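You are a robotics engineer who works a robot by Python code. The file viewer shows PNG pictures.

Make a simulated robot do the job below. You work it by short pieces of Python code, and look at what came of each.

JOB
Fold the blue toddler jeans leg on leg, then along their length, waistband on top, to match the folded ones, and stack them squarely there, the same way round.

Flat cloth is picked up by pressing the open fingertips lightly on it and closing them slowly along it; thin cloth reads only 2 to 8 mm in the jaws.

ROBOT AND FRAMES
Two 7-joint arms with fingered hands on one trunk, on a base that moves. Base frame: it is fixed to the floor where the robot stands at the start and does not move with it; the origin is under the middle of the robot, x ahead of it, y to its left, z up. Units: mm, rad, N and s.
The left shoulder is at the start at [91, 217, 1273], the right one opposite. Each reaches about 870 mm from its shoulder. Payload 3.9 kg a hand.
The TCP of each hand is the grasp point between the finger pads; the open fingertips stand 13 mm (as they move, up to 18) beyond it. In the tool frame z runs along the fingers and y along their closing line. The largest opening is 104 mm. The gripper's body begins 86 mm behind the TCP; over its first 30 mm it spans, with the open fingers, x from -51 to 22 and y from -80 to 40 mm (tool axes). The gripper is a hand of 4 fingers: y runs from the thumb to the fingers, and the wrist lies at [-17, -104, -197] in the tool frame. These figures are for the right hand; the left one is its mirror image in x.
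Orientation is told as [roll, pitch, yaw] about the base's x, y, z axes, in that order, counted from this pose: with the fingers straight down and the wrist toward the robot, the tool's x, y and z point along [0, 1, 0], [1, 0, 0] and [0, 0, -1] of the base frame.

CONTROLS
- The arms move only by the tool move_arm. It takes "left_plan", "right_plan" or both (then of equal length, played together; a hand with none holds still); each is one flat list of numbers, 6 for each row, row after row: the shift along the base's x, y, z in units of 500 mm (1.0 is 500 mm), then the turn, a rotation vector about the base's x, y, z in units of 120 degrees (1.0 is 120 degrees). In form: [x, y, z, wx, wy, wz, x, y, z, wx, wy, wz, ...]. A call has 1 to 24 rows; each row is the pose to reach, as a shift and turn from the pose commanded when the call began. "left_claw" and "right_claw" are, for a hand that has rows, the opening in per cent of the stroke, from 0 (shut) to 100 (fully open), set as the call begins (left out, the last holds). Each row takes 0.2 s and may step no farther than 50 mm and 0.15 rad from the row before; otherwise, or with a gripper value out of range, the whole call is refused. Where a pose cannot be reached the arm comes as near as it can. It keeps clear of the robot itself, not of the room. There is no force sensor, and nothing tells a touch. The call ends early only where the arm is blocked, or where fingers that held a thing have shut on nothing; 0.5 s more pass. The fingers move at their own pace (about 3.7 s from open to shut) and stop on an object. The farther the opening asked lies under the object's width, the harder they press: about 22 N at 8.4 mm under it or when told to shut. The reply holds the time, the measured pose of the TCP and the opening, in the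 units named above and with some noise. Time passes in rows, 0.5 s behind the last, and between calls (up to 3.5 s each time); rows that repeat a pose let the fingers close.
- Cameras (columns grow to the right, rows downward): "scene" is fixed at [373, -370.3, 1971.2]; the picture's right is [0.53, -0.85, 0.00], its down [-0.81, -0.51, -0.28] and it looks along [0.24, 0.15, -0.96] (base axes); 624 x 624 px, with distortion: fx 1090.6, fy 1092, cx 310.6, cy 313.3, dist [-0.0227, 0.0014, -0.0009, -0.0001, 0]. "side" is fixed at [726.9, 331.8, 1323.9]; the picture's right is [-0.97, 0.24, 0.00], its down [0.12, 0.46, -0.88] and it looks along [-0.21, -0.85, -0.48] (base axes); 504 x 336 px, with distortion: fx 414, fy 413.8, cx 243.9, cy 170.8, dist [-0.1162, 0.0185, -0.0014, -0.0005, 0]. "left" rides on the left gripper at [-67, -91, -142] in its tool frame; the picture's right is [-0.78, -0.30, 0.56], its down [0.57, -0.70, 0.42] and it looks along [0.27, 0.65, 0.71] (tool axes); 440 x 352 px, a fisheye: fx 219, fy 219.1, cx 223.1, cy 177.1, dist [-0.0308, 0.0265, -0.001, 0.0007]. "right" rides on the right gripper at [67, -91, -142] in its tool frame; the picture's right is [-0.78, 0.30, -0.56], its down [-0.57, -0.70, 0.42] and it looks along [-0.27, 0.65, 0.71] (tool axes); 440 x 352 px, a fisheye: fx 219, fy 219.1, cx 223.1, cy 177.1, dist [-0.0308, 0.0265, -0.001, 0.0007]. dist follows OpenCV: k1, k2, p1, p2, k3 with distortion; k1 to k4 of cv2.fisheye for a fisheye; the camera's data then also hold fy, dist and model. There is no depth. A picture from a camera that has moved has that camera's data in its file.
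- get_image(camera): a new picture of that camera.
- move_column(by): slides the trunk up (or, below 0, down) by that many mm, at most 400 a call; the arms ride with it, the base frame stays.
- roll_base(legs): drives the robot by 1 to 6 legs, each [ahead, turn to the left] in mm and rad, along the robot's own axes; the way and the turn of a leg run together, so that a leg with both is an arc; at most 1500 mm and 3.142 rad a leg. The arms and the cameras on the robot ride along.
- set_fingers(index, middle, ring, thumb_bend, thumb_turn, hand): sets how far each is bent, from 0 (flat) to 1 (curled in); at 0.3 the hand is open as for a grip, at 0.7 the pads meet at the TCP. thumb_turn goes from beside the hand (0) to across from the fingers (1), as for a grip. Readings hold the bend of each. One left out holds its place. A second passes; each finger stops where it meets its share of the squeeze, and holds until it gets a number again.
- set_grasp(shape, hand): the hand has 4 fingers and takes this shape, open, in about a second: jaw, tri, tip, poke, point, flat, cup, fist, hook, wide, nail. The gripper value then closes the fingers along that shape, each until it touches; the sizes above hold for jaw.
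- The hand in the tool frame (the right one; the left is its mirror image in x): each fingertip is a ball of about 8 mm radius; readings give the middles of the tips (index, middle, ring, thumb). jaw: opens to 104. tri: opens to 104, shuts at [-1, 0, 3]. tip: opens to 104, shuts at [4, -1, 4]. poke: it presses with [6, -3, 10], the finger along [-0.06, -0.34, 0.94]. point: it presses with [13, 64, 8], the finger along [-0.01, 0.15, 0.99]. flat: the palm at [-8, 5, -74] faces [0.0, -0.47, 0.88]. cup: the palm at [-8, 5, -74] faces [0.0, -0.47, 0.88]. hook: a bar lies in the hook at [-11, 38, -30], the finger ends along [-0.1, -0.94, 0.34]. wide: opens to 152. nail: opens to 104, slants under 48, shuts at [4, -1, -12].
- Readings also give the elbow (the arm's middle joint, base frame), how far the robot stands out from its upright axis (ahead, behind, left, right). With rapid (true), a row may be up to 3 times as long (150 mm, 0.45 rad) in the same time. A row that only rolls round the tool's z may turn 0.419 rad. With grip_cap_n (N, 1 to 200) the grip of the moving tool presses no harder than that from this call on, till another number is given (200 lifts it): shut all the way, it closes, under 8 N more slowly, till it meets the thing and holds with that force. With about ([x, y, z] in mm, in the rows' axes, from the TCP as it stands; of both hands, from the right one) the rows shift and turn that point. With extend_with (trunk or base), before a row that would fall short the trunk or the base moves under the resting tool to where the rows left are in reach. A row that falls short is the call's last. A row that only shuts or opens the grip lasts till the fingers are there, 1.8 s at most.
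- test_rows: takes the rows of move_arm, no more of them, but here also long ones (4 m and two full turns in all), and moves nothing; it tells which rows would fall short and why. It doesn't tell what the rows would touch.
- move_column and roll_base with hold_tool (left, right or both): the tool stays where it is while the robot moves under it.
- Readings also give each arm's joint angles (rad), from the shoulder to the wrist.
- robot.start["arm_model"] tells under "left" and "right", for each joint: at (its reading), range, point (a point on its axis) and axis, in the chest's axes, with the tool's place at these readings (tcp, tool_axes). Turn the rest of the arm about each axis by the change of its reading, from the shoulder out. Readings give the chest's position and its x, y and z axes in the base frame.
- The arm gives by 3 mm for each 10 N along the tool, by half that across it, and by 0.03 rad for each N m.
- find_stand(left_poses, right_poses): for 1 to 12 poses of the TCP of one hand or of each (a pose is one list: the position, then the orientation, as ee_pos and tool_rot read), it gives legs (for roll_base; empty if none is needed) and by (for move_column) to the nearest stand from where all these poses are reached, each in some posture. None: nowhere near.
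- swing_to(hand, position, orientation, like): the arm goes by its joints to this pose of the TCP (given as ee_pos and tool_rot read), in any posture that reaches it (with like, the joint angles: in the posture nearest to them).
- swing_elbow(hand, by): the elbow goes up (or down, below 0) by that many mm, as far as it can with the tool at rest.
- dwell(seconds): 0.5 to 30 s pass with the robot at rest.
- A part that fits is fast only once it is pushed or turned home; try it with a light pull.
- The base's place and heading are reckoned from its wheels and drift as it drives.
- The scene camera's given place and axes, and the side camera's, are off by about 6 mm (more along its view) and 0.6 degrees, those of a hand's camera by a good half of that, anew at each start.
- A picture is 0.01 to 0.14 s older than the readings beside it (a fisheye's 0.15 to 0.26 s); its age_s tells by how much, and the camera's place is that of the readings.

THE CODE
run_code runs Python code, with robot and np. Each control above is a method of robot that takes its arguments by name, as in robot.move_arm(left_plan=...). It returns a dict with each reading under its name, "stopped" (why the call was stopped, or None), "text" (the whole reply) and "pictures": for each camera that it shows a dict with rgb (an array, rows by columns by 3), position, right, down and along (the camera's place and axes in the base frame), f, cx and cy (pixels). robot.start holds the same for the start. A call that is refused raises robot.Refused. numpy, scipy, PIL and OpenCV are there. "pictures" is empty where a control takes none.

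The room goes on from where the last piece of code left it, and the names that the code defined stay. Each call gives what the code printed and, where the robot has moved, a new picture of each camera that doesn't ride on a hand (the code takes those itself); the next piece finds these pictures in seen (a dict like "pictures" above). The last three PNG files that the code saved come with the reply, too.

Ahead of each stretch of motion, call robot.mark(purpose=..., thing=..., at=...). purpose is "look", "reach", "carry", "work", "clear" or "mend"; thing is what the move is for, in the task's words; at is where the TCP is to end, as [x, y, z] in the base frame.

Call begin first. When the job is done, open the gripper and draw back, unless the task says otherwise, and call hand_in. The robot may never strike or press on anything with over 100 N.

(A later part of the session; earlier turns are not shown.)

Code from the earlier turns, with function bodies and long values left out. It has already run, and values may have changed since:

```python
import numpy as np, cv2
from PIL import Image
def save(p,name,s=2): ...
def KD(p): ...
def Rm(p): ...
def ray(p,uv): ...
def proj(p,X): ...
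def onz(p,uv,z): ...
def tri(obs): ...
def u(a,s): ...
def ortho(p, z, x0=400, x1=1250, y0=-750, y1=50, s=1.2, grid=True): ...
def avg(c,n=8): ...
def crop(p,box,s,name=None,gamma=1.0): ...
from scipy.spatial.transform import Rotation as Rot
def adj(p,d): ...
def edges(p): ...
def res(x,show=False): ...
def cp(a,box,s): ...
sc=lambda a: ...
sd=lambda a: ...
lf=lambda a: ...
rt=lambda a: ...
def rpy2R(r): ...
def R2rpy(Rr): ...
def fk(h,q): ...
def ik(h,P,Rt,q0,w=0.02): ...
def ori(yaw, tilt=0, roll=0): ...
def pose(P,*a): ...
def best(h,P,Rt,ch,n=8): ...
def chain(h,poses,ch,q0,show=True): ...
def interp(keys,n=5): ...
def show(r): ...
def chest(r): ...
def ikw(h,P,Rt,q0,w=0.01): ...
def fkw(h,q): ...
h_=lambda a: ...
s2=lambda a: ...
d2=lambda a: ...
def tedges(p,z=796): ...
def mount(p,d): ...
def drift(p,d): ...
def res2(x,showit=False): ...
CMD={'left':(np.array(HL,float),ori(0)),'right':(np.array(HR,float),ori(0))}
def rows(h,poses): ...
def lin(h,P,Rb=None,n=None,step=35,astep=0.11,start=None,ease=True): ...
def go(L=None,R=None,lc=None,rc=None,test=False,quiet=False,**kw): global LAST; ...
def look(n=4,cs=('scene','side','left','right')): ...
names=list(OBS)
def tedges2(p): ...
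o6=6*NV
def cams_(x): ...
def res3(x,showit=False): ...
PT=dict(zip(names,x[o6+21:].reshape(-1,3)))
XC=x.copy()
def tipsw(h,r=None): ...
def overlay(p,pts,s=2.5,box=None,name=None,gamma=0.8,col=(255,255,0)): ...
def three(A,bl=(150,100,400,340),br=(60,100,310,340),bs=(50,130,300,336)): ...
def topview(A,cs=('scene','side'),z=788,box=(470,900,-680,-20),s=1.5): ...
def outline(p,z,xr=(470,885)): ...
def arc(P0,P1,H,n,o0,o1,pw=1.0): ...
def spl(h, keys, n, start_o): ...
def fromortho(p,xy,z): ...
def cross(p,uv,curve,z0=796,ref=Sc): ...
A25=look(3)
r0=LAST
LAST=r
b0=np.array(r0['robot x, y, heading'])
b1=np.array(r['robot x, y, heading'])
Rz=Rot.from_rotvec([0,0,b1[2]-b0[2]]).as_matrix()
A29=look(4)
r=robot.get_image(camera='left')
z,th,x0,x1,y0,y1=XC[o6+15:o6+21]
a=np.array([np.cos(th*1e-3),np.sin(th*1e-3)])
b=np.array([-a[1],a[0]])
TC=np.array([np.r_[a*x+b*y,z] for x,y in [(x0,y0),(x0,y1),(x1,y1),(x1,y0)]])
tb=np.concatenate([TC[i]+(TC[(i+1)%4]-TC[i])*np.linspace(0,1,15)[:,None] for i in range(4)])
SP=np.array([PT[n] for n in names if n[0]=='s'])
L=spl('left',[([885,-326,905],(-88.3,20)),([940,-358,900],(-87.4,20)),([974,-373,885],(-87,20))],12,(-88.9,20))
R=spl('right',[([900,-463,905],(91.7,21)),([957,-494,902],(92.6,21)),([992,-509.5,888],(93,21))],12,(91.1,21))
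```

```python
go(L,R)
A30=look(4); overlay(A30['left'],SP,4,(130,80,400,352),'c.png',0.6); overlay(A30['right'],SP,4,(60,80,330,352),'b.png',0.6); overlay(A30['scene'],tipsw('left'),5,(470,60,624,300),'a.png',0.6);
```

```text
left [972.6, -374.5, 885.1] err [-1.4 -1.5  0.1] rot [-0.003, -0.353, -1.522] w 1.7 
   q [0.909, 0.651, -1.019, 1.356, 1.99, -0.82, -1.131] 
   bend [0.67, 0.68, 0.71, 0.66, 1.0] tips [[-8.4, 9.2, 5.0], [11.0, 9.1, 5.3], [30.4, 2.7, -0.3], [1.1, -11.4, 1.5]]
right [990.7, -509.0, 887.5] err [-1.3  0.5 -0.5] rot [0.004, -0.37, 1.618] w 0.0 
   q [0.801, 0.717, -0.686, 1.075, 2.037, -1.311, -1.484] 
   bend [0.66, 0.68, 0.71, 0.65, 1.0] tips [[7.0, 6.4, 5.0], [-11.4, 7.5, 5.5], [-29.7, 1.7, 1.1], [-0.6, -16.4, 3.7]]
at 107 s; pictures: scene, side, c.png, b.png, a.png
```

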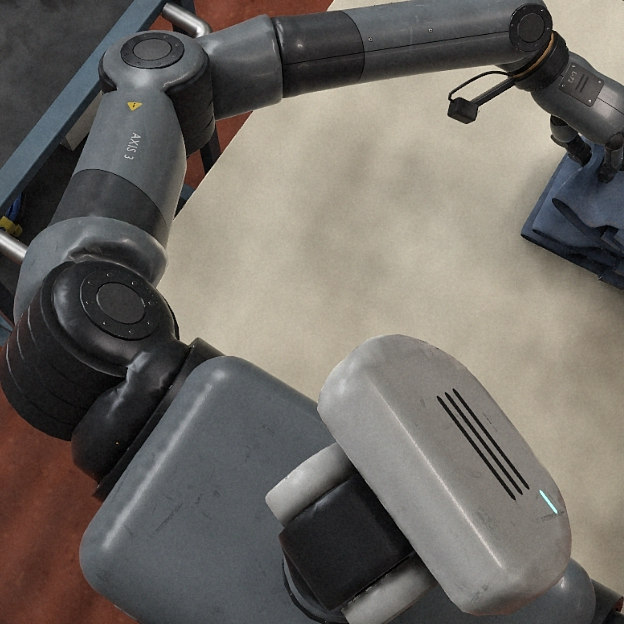

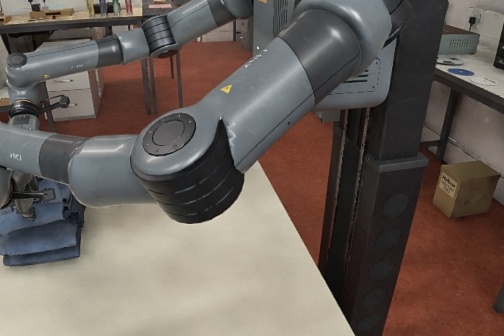

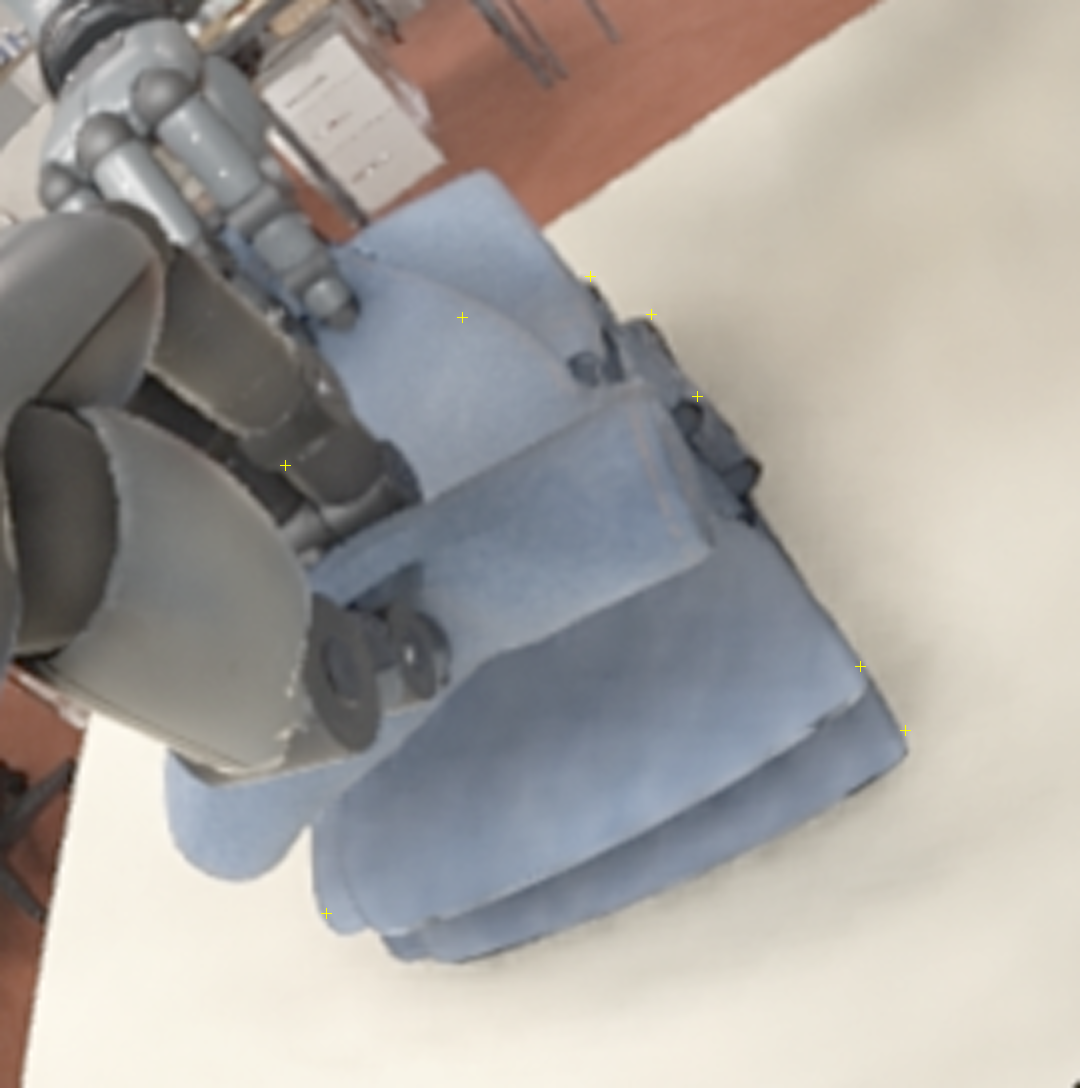

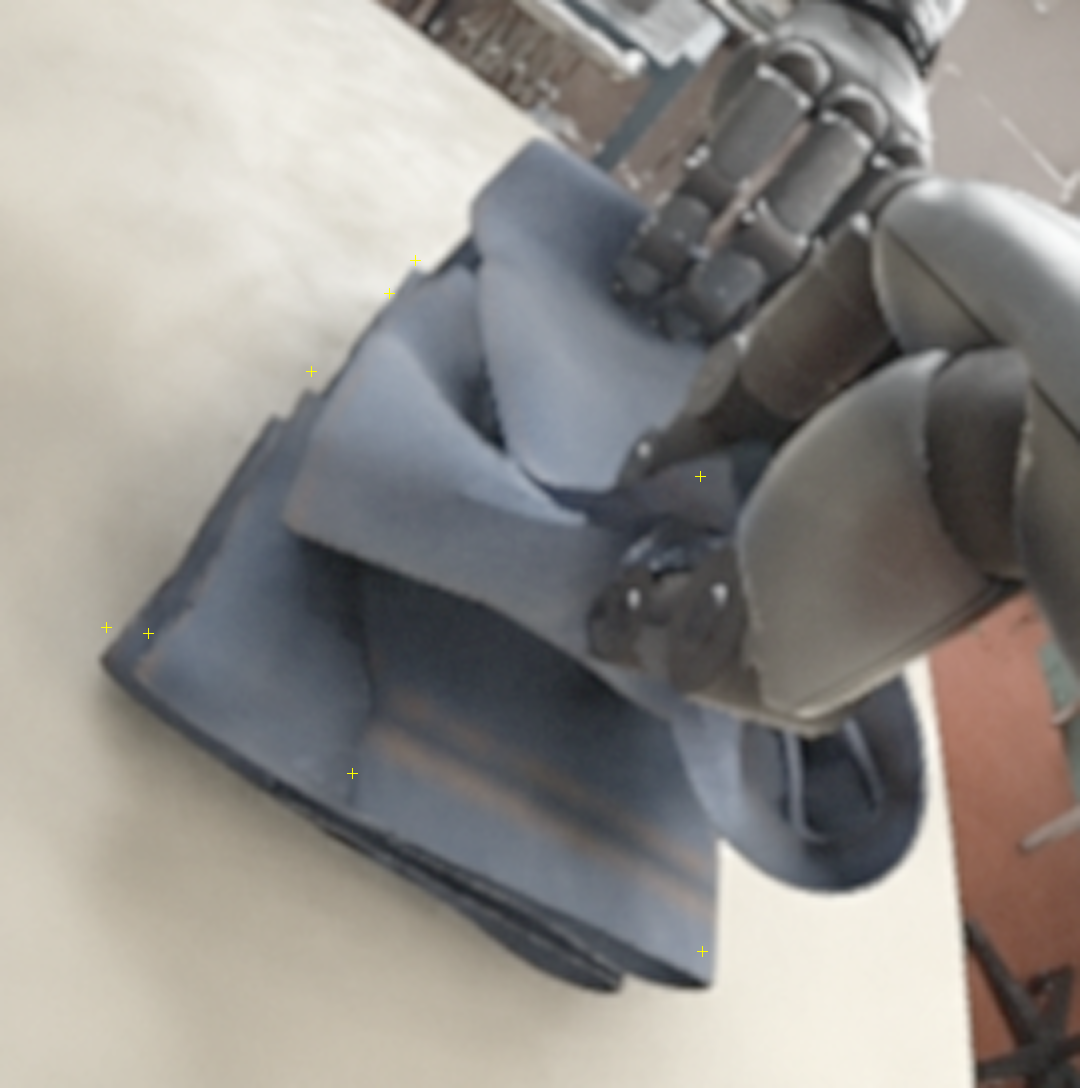

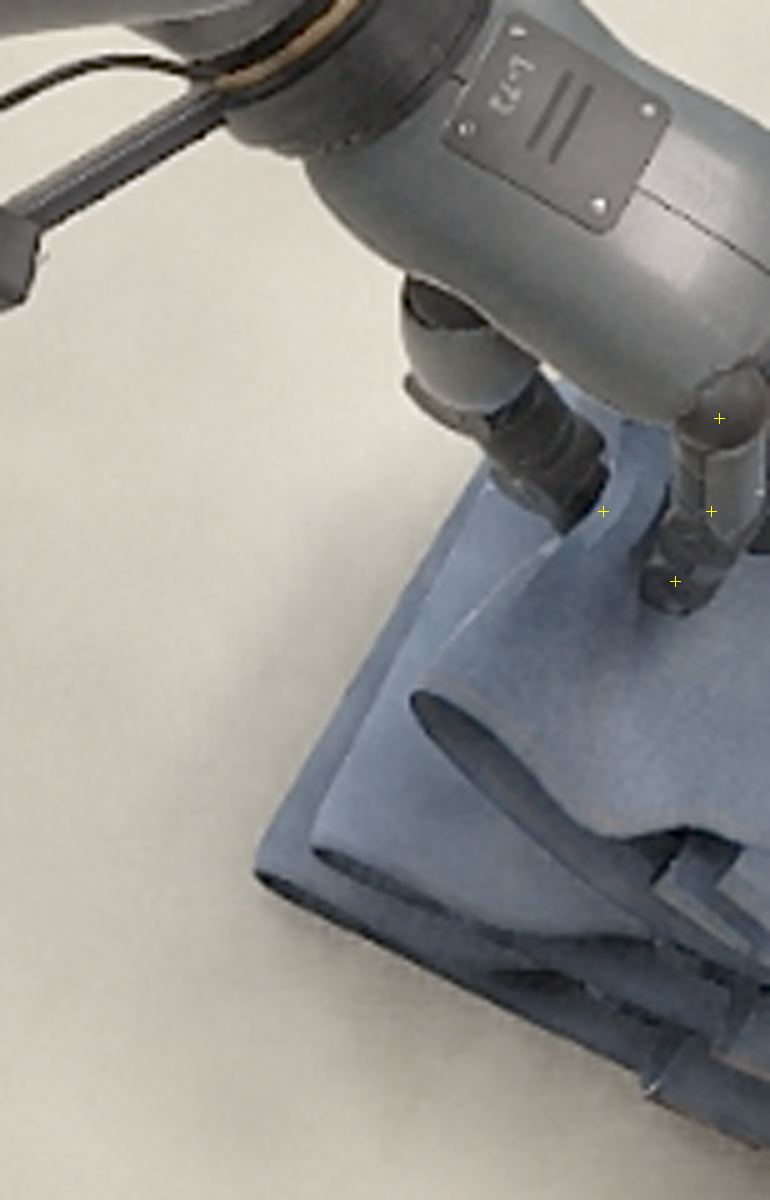

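```python
bl=onz(A25['left'],cp((722,472),(130,80),4),792)[0]; br=onz(A25['right'],cp((331,370),(60,80),4),792)[0]
sl=onz(A30['left'],cp((866,690),(130,80),4),815.4)[0]; sr=onz(A30['right'],cp((137,672),(60,80),4),815.2)[0]
sl2=onz(A30['left'],cp((907,750),(130,80),4),790.8)[0]; sr2=onz(A30['right'],cp((101,660),(60,80),4),790)[0]
print(bl,br,'\n',sl,sr,'\n',sl2,sr2)
print('waistband far',onz(A30['right'],cp((711,985),(60,80),4),820), 'near',onz(A30['right'],cp((350,822),(60,80),4),828))
for l,r_ in [(bl,br),(sl,sr),(sl2,sr2)]: print((l+r_)/2,np.degrees(np.arctan2(r_[0]-l[0],l[1]-r_[1])),np.linalg.norm(l-r_))
```

```text
[ 535.8 -275.6  792. ] [ 537.6 -480.1  792. ] 
 [ 900.6 -340.   815.4] [ 914.4 -560.2  815.2] 
 [ 898.3 -333.1  790.8] [ 903.2 -550.1  790. ]
waistband far [[1068.7 -563.4  820. ]] near [[ 967. -569.  828.]]
[ 536.7 -377.8  792. ] 0.5068928371127609 204.43308712584997
[ 907.5 -450.1  815.3] 3.582127266266792 220.61033751428744
[ 900.8 -441.6  790.4] 1.2893267288236476 217.02582239749515
at 107 s; pictures: none, as the robot has not moved
```

```python
go(lin('left',[968.5,-373.5,845],ori(-87.4,20),n=7),lin('right',[985.7,-511,849],ori(92.6,21),n=7))
A31=look(4); overlay(A31['left'],[],4,(130,80,400,352),'c.png',0.6); overlay(A31['right'],[],4,(60,80,330,352),'b.png',0.6); 
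im1=crop(A31['scene'],(490,80,624,300),5,None,0.6); im2=crop(A31['side'],(0,160,110,280),9,None,0.6); im2=cv2.resize(im2,(int(im2.shape[1]*im1.shape[0]/im2.shape[0]),im1.shape[0])); Image.fromarray(np.hstack([im1,im2])).save('a.png')
```

```text
left [967.8, -375.1, 850.2] err [-0.7 -1.6  5.2] rot [0.003, -0.353, -1.527] w 1.7 
   q [0.866, 0.586, -1.011, 1.269, 1.979, -0.824, -1.218] 
   bend [0.67, 0.68, 0.71, 0.66, 1.0] tips [[-8.3, 9.9, 4.8], [11.0, 9.1, 5.3], [30.4, 2.7, -0.3], [1.1, -11.4, 1.5]]
right [985.4, -510.4, 855.2] err [-0.3  0.6  6.2] rot [-0.005, -0.371, 1.62] w 0.0 
   q [0.792, 0.67, -0.709, 0.981, 2.039, -1.299, -1.573] 
   bend [0.66, 0.68, 0.71, 0.65, 1.0] tips [[7.0, 6.4, 5.0], [-11.4, 7.5, 5.5], [-29.7, 1.7, 1.1], [-0.6, -16.4, 3.7]]
at 109 s; pictures: scene, side, c.png, b.png, a.png
```

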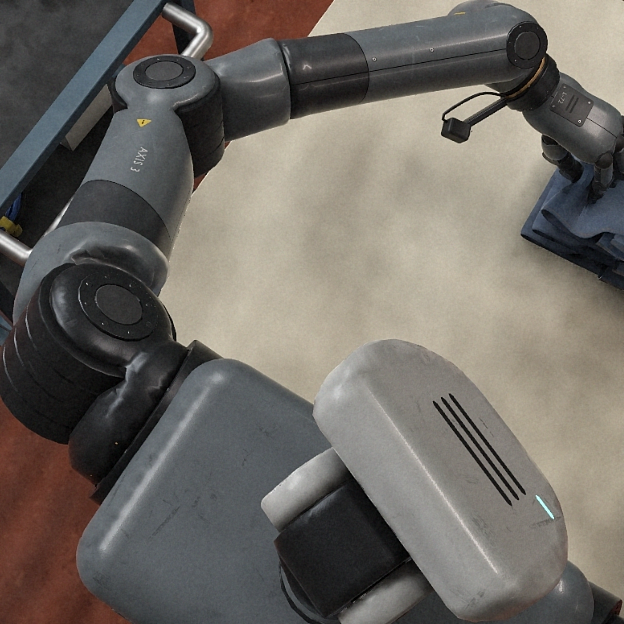

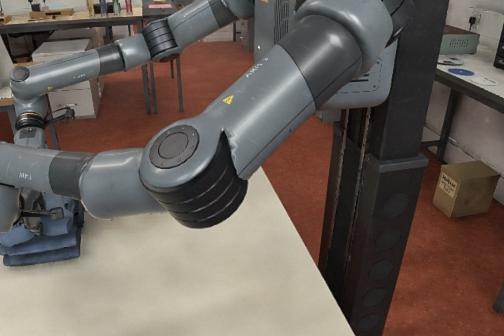

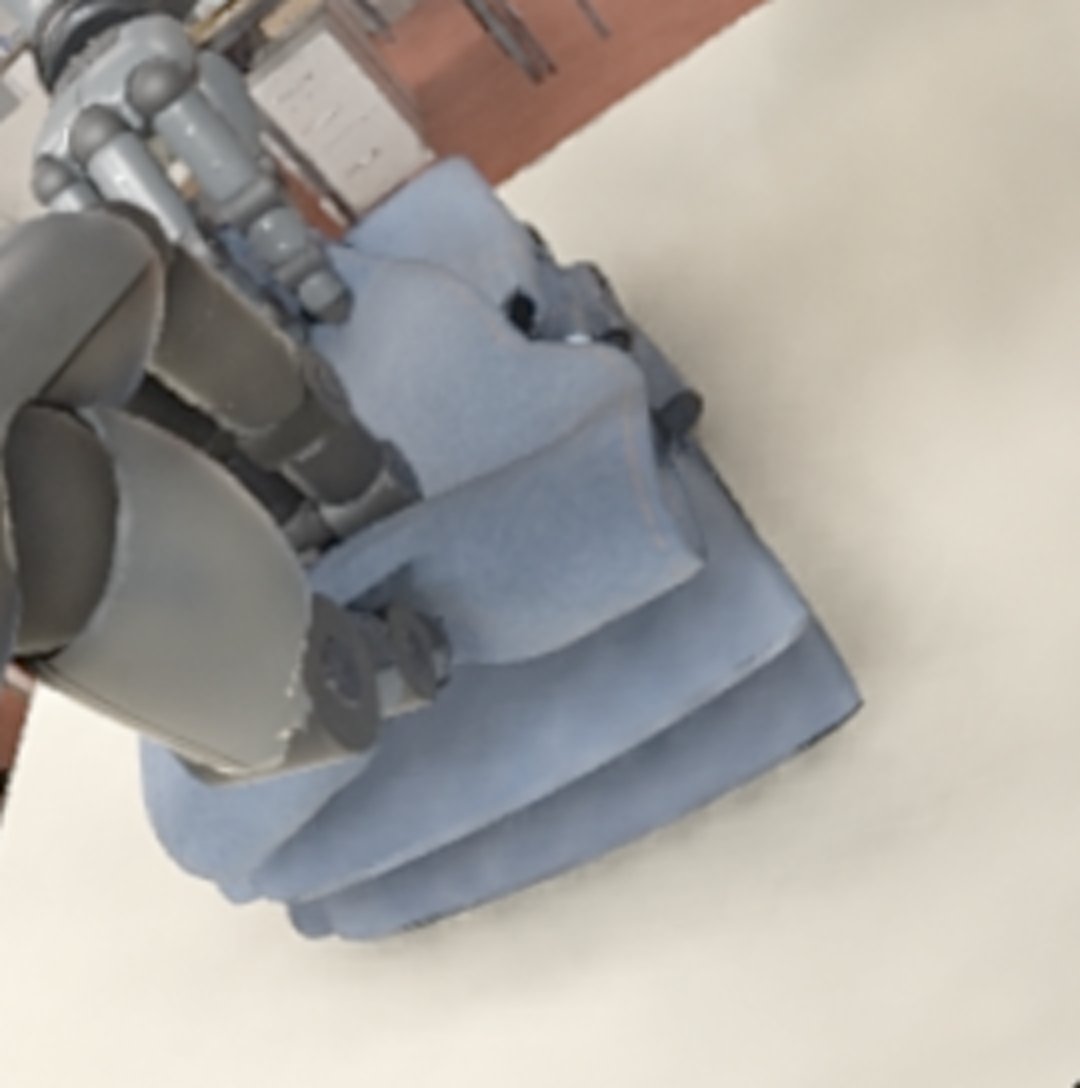

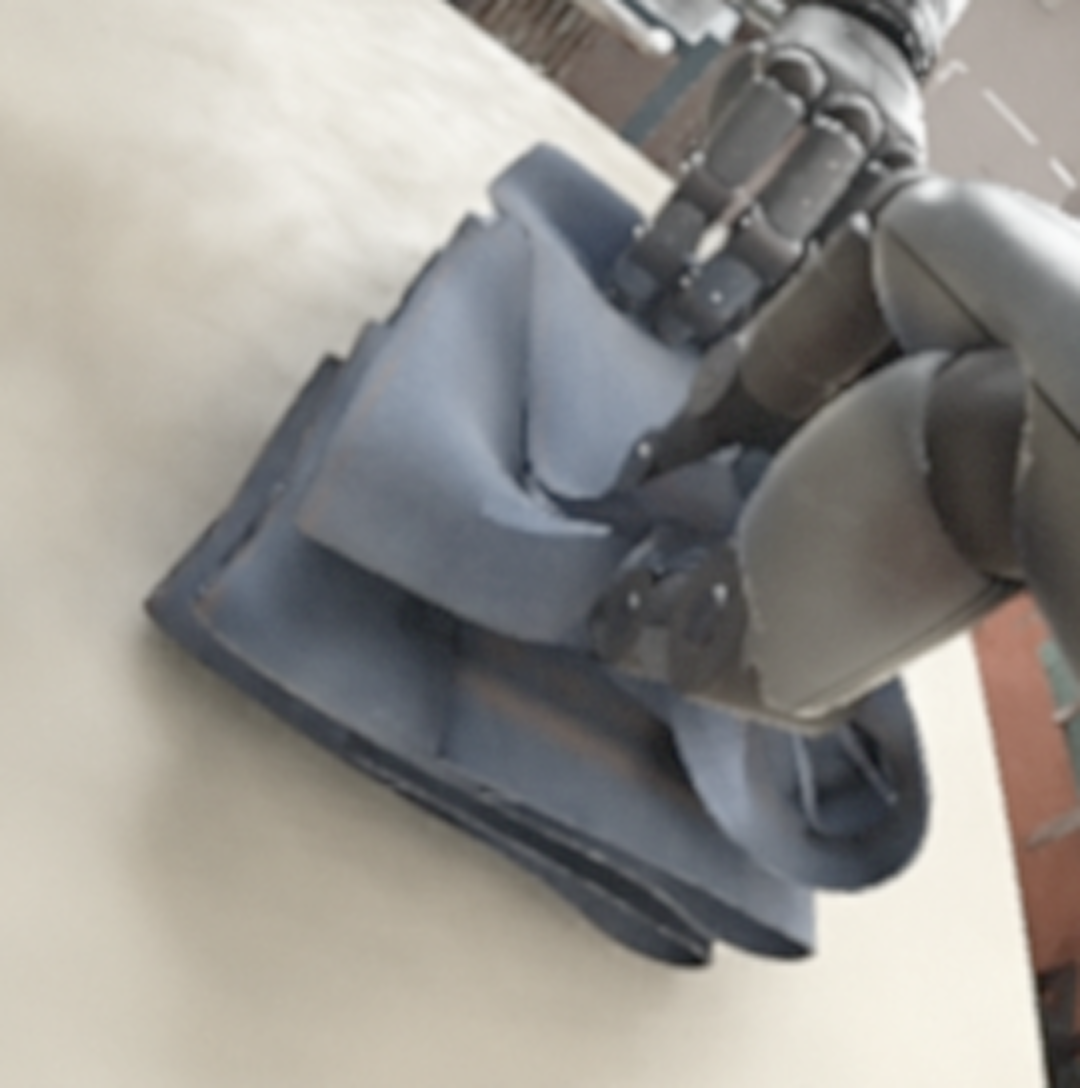

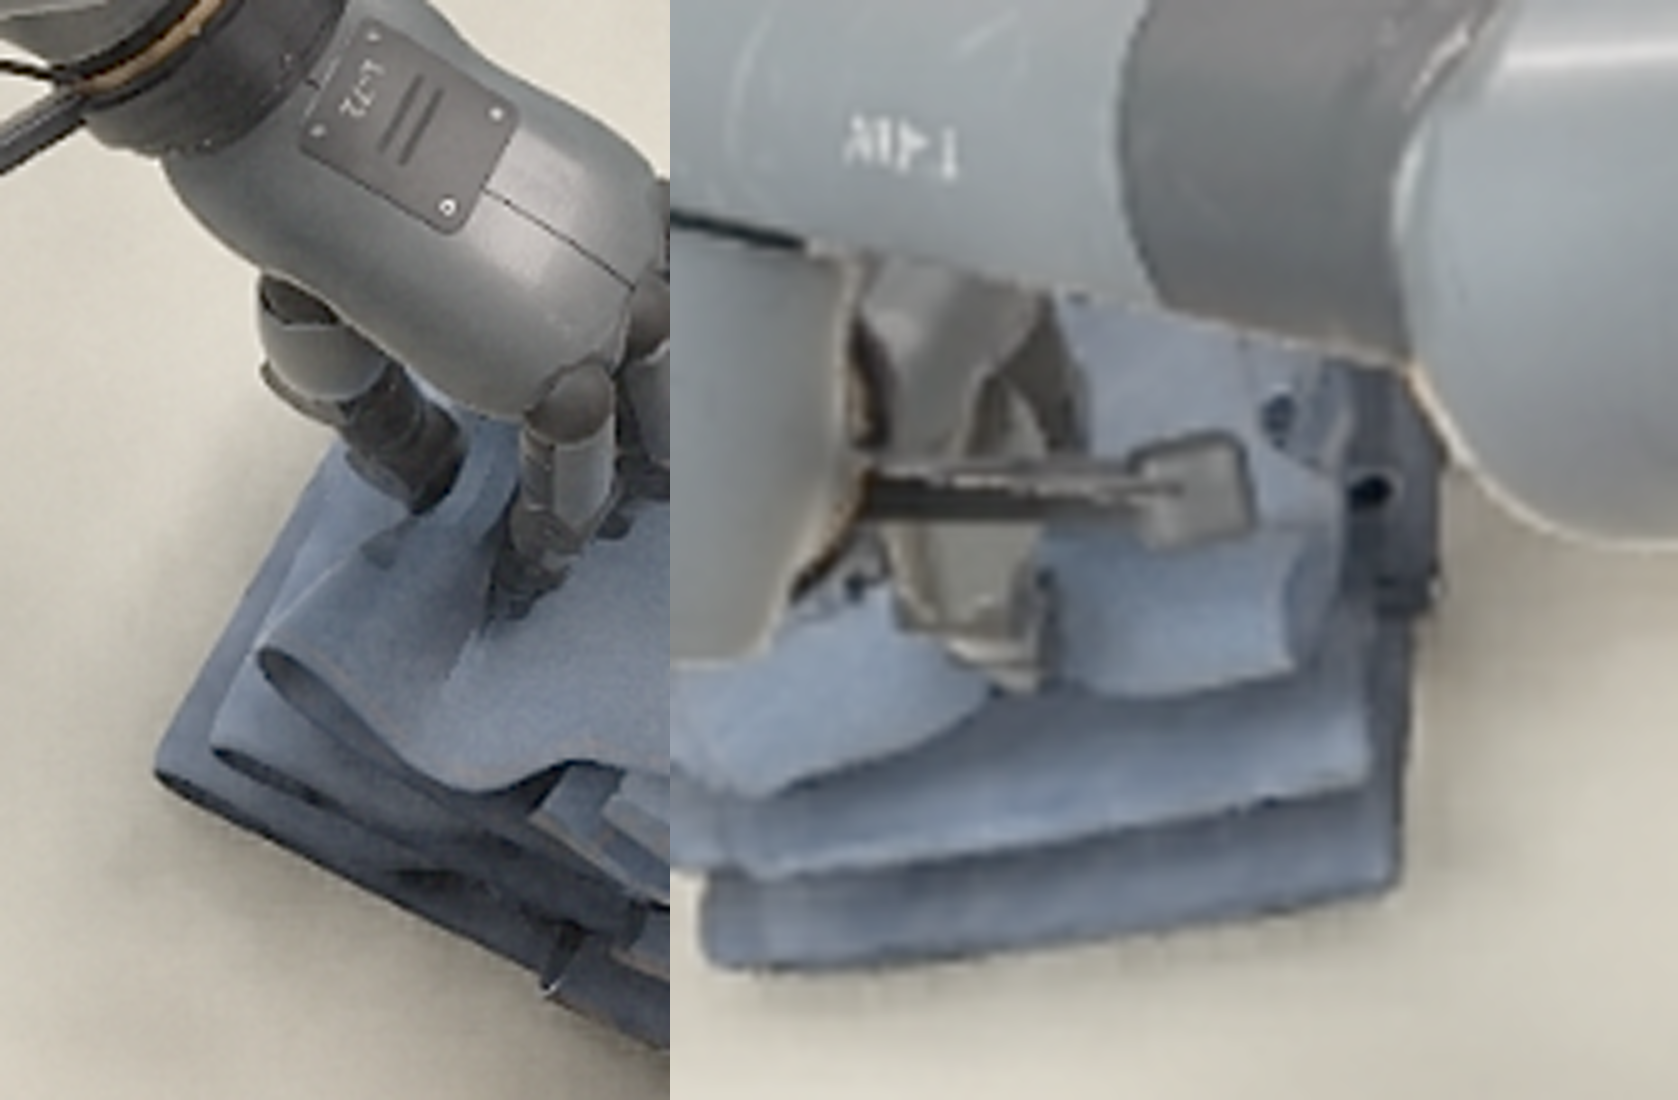

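```python
robot.mark(purpose='clear',thing='folded blue toddler jeans on the stack',at=[968,-352,851])
L=[];R=[]; tlL=20;tlR=21
for k in range(1,13):
    t=0.2*k
    d=min(10.5+14*max(t-0.1,0),34); tlL=max(tlL-6,np.degrees(np.arcsin(3/(2*d)))); s,c=np.sin(np.radians(tlL)),np.cos(np.radians(tlL))
    off=d*c+4.5*s; yw=np.radians(2.6)
    L.append((np.array([968.5-(off-11.5)*np.sin(yw),-384+off,848.4+4.4*c-d*s]),ori(-87.4,tlL)))
    d=min(10.5+14*max(t-0.1,0),42); tlR=max(tlR-6,np.degrees(np.arcsin(4/(2*d)))); s,c=np.sin(np.radians(tlR)),np.cos(np.radians(tlR))
    off=d*c+4.5*s
    R.append((np.array([985.7+(off-11.5)*np.sin(yw),-501-off,853+4.4*c-d*s]),ori(92.6,tlR)))
print(np.array([np.r_[l[0],r_[0]] for l,r_ in zip(L,R)]))
go(L,R,lc=50,rc=66)
def four(A):
    overlay(A['left'],[],4,(130,80,400,352),'c.png',0.6); overlay(A['right'],[],4,(60,80,330,352),'b.png',0.6); 
    im1=crop(A['scene'],(490,80,624,300),5,None,0.6); im2=crop(A['side'],(0,160,110,280),9,None,0.6); im2=cv2.resize(im2,(int(im2.shape[1]*im1.shape[0]/im2.shape[0]),im1.shape[0])); Image.fromarray(np.hstack([im1,im2])).save('a.png')
A32=look(4); four(A32)
```

```text
[[ 968.4 -371.4  849.8  985.8 -513.7  854.2]
 [ 968.3 -368.8  850.7  985.9 -516.2  855. ]
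 [ 968.2 -366.2  851.3  986.  -518.9  855.4]
 [ 968.1 -363.4  851.3  986.1 -521.6  855.4]
 [ 968.  -360.7  851.3  986.2 -524.4  855.4]
 [ 967.8 -357.9  851.3  986.4 -527.2  855.4]
 [ 967.7 -355.1  851.3  986.5 -529.9  855.4]
 [ 967.6 -352.3  851.3  986.6 -532.7  855.4]
 [ 967.5 -349.8  851.3  986.7 -535.5  855.4]
 [ 967.5 -349.8  851.3  986.9 -538.3  855.4]
 [ 967.5 -349.8  851.3  987.  -541.1  855.4]
 [ 967.5 -349.8  851.3  987.1 -543.2  855.4]]
left [966.4, -350.7, 852.4] err [-1.1 -0.9  1.1] rot [0.002, -0.047, -1.527] w 51.9 
   q [1.044, 0.66, -1.251, 1.391, 1.761, -0.812, -0.853] 
   bend [0.51, 0.5, 0.5, 0.5, 1.0] tips [[-10.0, 32.7, 4.1], [11.0, 33.8, 4.1], [32.3, 33.9, 0.2], [0.6, -35.8, 2.6]]
right [985.8, -541.6, 856.4] err [-1.3  1.6  1. ] rot [0.0, -0.052, 1.62] w 69.7 
   q [0.831, 0.789, -0.857, 1.215, 1.817, -1.216, -1.318] 
   bend [0.44, 0.42, 0.44, 0.42, 0.99] tips [[11.0, 42.4, 3.0], [-10.9, 43.9, 3.8], [-32.0, 41.9, 0.4], [0.0, -43.5, 3.0]]
at 111 s; pictures: scene, side, c.png, b.png, a.png
```

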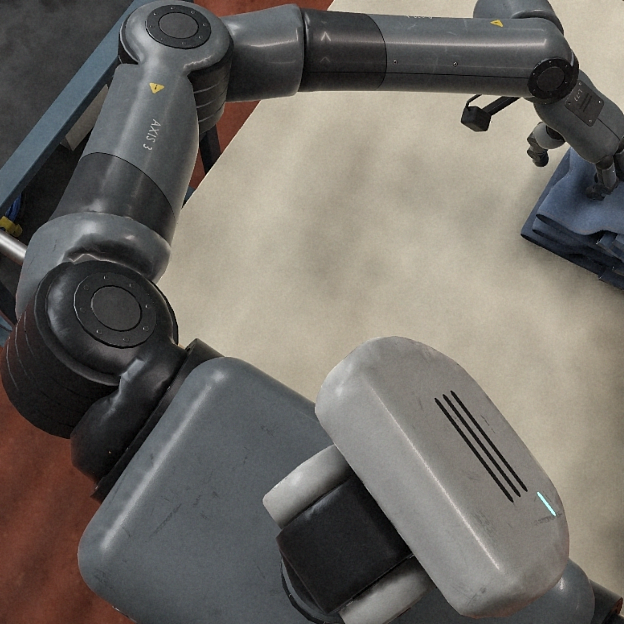

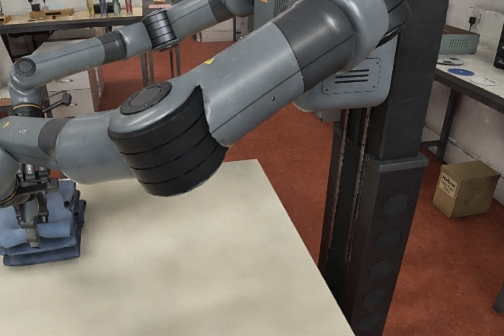

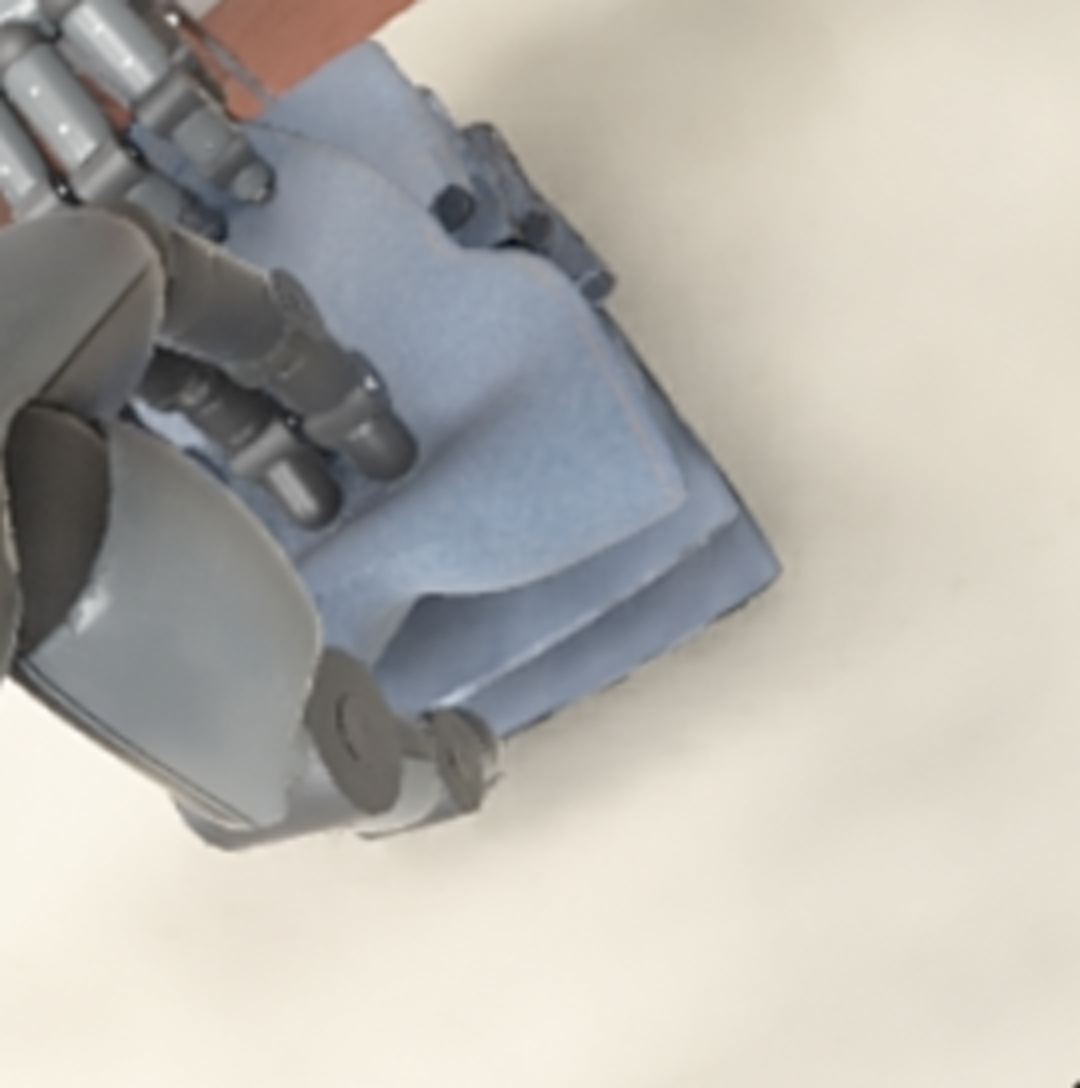

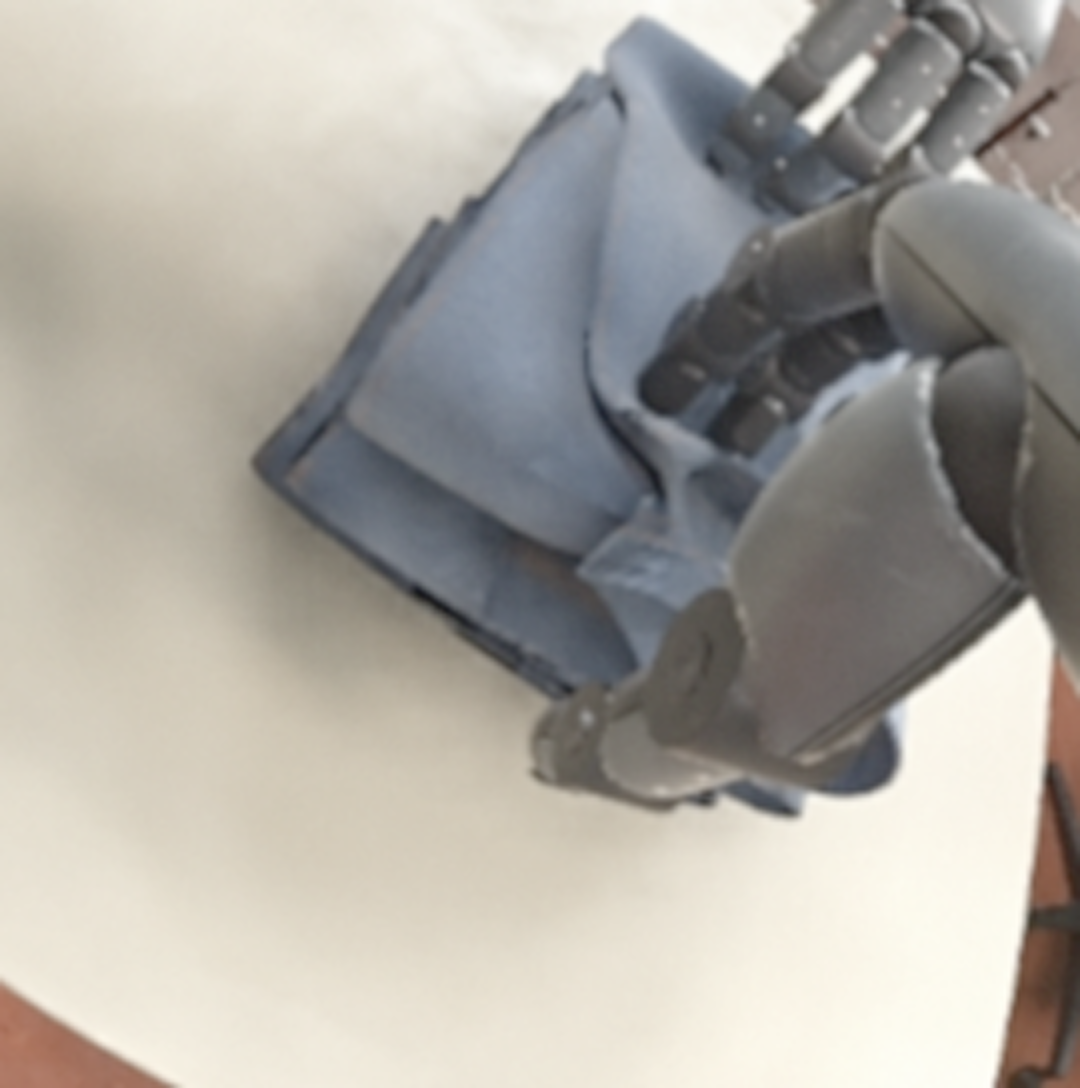

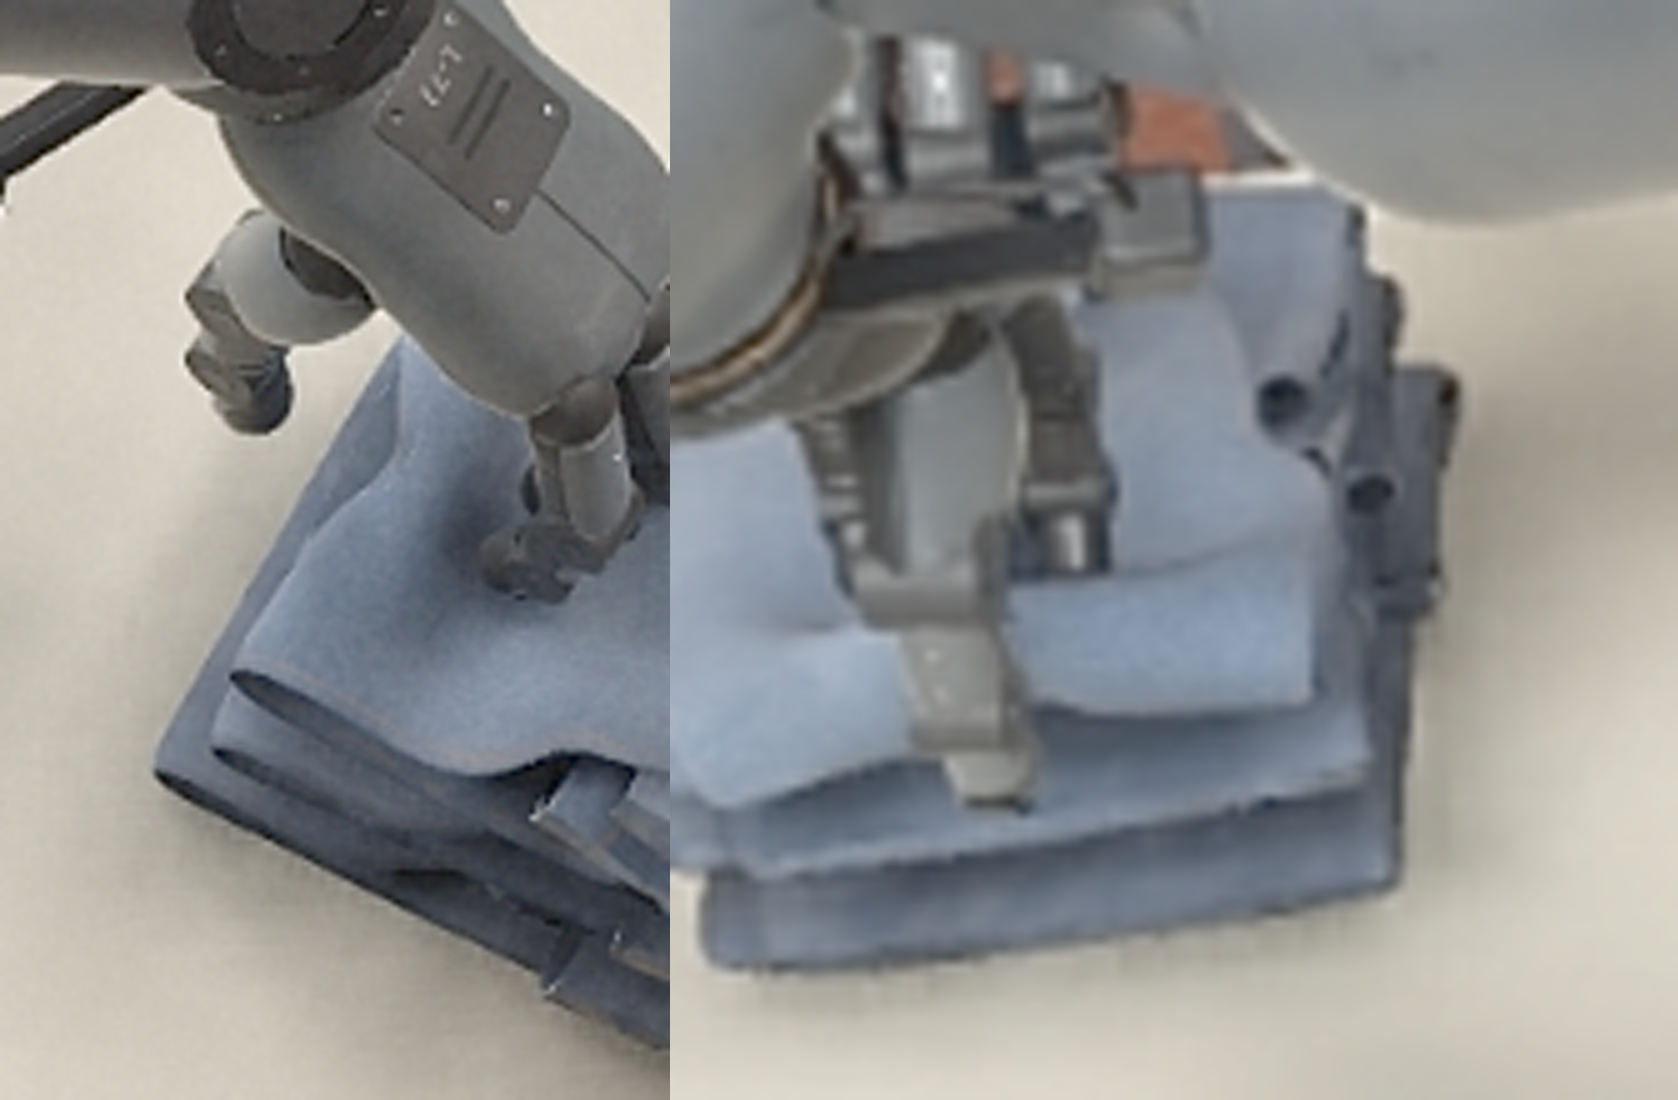

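```python
robot.mark(purpose='clear',thing='folded blue toddler jeans on the stack',at=[940,-240,930])
L=spl('left',[([967,-344,855],(-87.4,2.5)),([966,-328,855],(-87.4,2.5)),([965,-310,854],(-87.4,2.5)),([963,-292,866],(-87.4,2.5)),([950,-265,900],(-86,1)),([930,-240,930],(-84,0))],18,(-87.4,2.5))
R=spl('right',[([987.3,-549,861],(92.6,2.7)),([988,-566,862],(92.6,2.7)),([989,-587,862],(92.6,2.7)),([988,-608,872],(92.6,2.7)),([975,-635,902],(90,1)),([955,-660,930],(86,0))],18,(92.6,2.7))
go(L,R,test=True); go(L,R)
A33=look(5); four(A33)
```

```text
every row is in reach
left fingertips at the last pose, as now bent (base frame): [[922.0, -274.0, 926.0], [943.0, -273.0, 926.0], [964.0, -271.0, 930.0], [925.0, -206.0, 927.0]]
right fingertips at the last pose, as now bent (base frame): [[946.0, -617.0, 928.0], [968.0, -616.0, 927.0], [990.0, -620.0, 931.0], [951.0, -703.0, 927.0]]
left [929.0, -240.6, 929.4] err [-1.  -0.6 -0.6] rot [0.0, 0.0, -1.471] w 52.1 
   q [1.016, 1.101, -1.178, 1.812, 1.808, -0.873, -0.745] 
   bend [0.5, 0.5, 0.5, 0.5, 1.0] tips [[-10.3, 33.5, 4.3], [11.0, 33.8, 4.1], [32.3, 33.9, 0.2], [0.6, -35.8, 2.6]]
right [954.2, -660.0, 930.2] err [-0.8  0.   0.2] rot [0.0, -0.007, 1.504] w 70.6 
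   q [0.742, 1.162, -0.763, 1.464, 1.955, -1.26, -1.25] 
   bend [0.43, 0.44, 0.44, 0.42, 0.99] tips [[11.3, 42.1, 3.9], [-10.5, 42.0, 2.9], [-32.0, 41.9, 0.4], [0.0, -43.5, 3.0]]
at 116 s; pictures: scene, side, c.png, b.png, a.png
```

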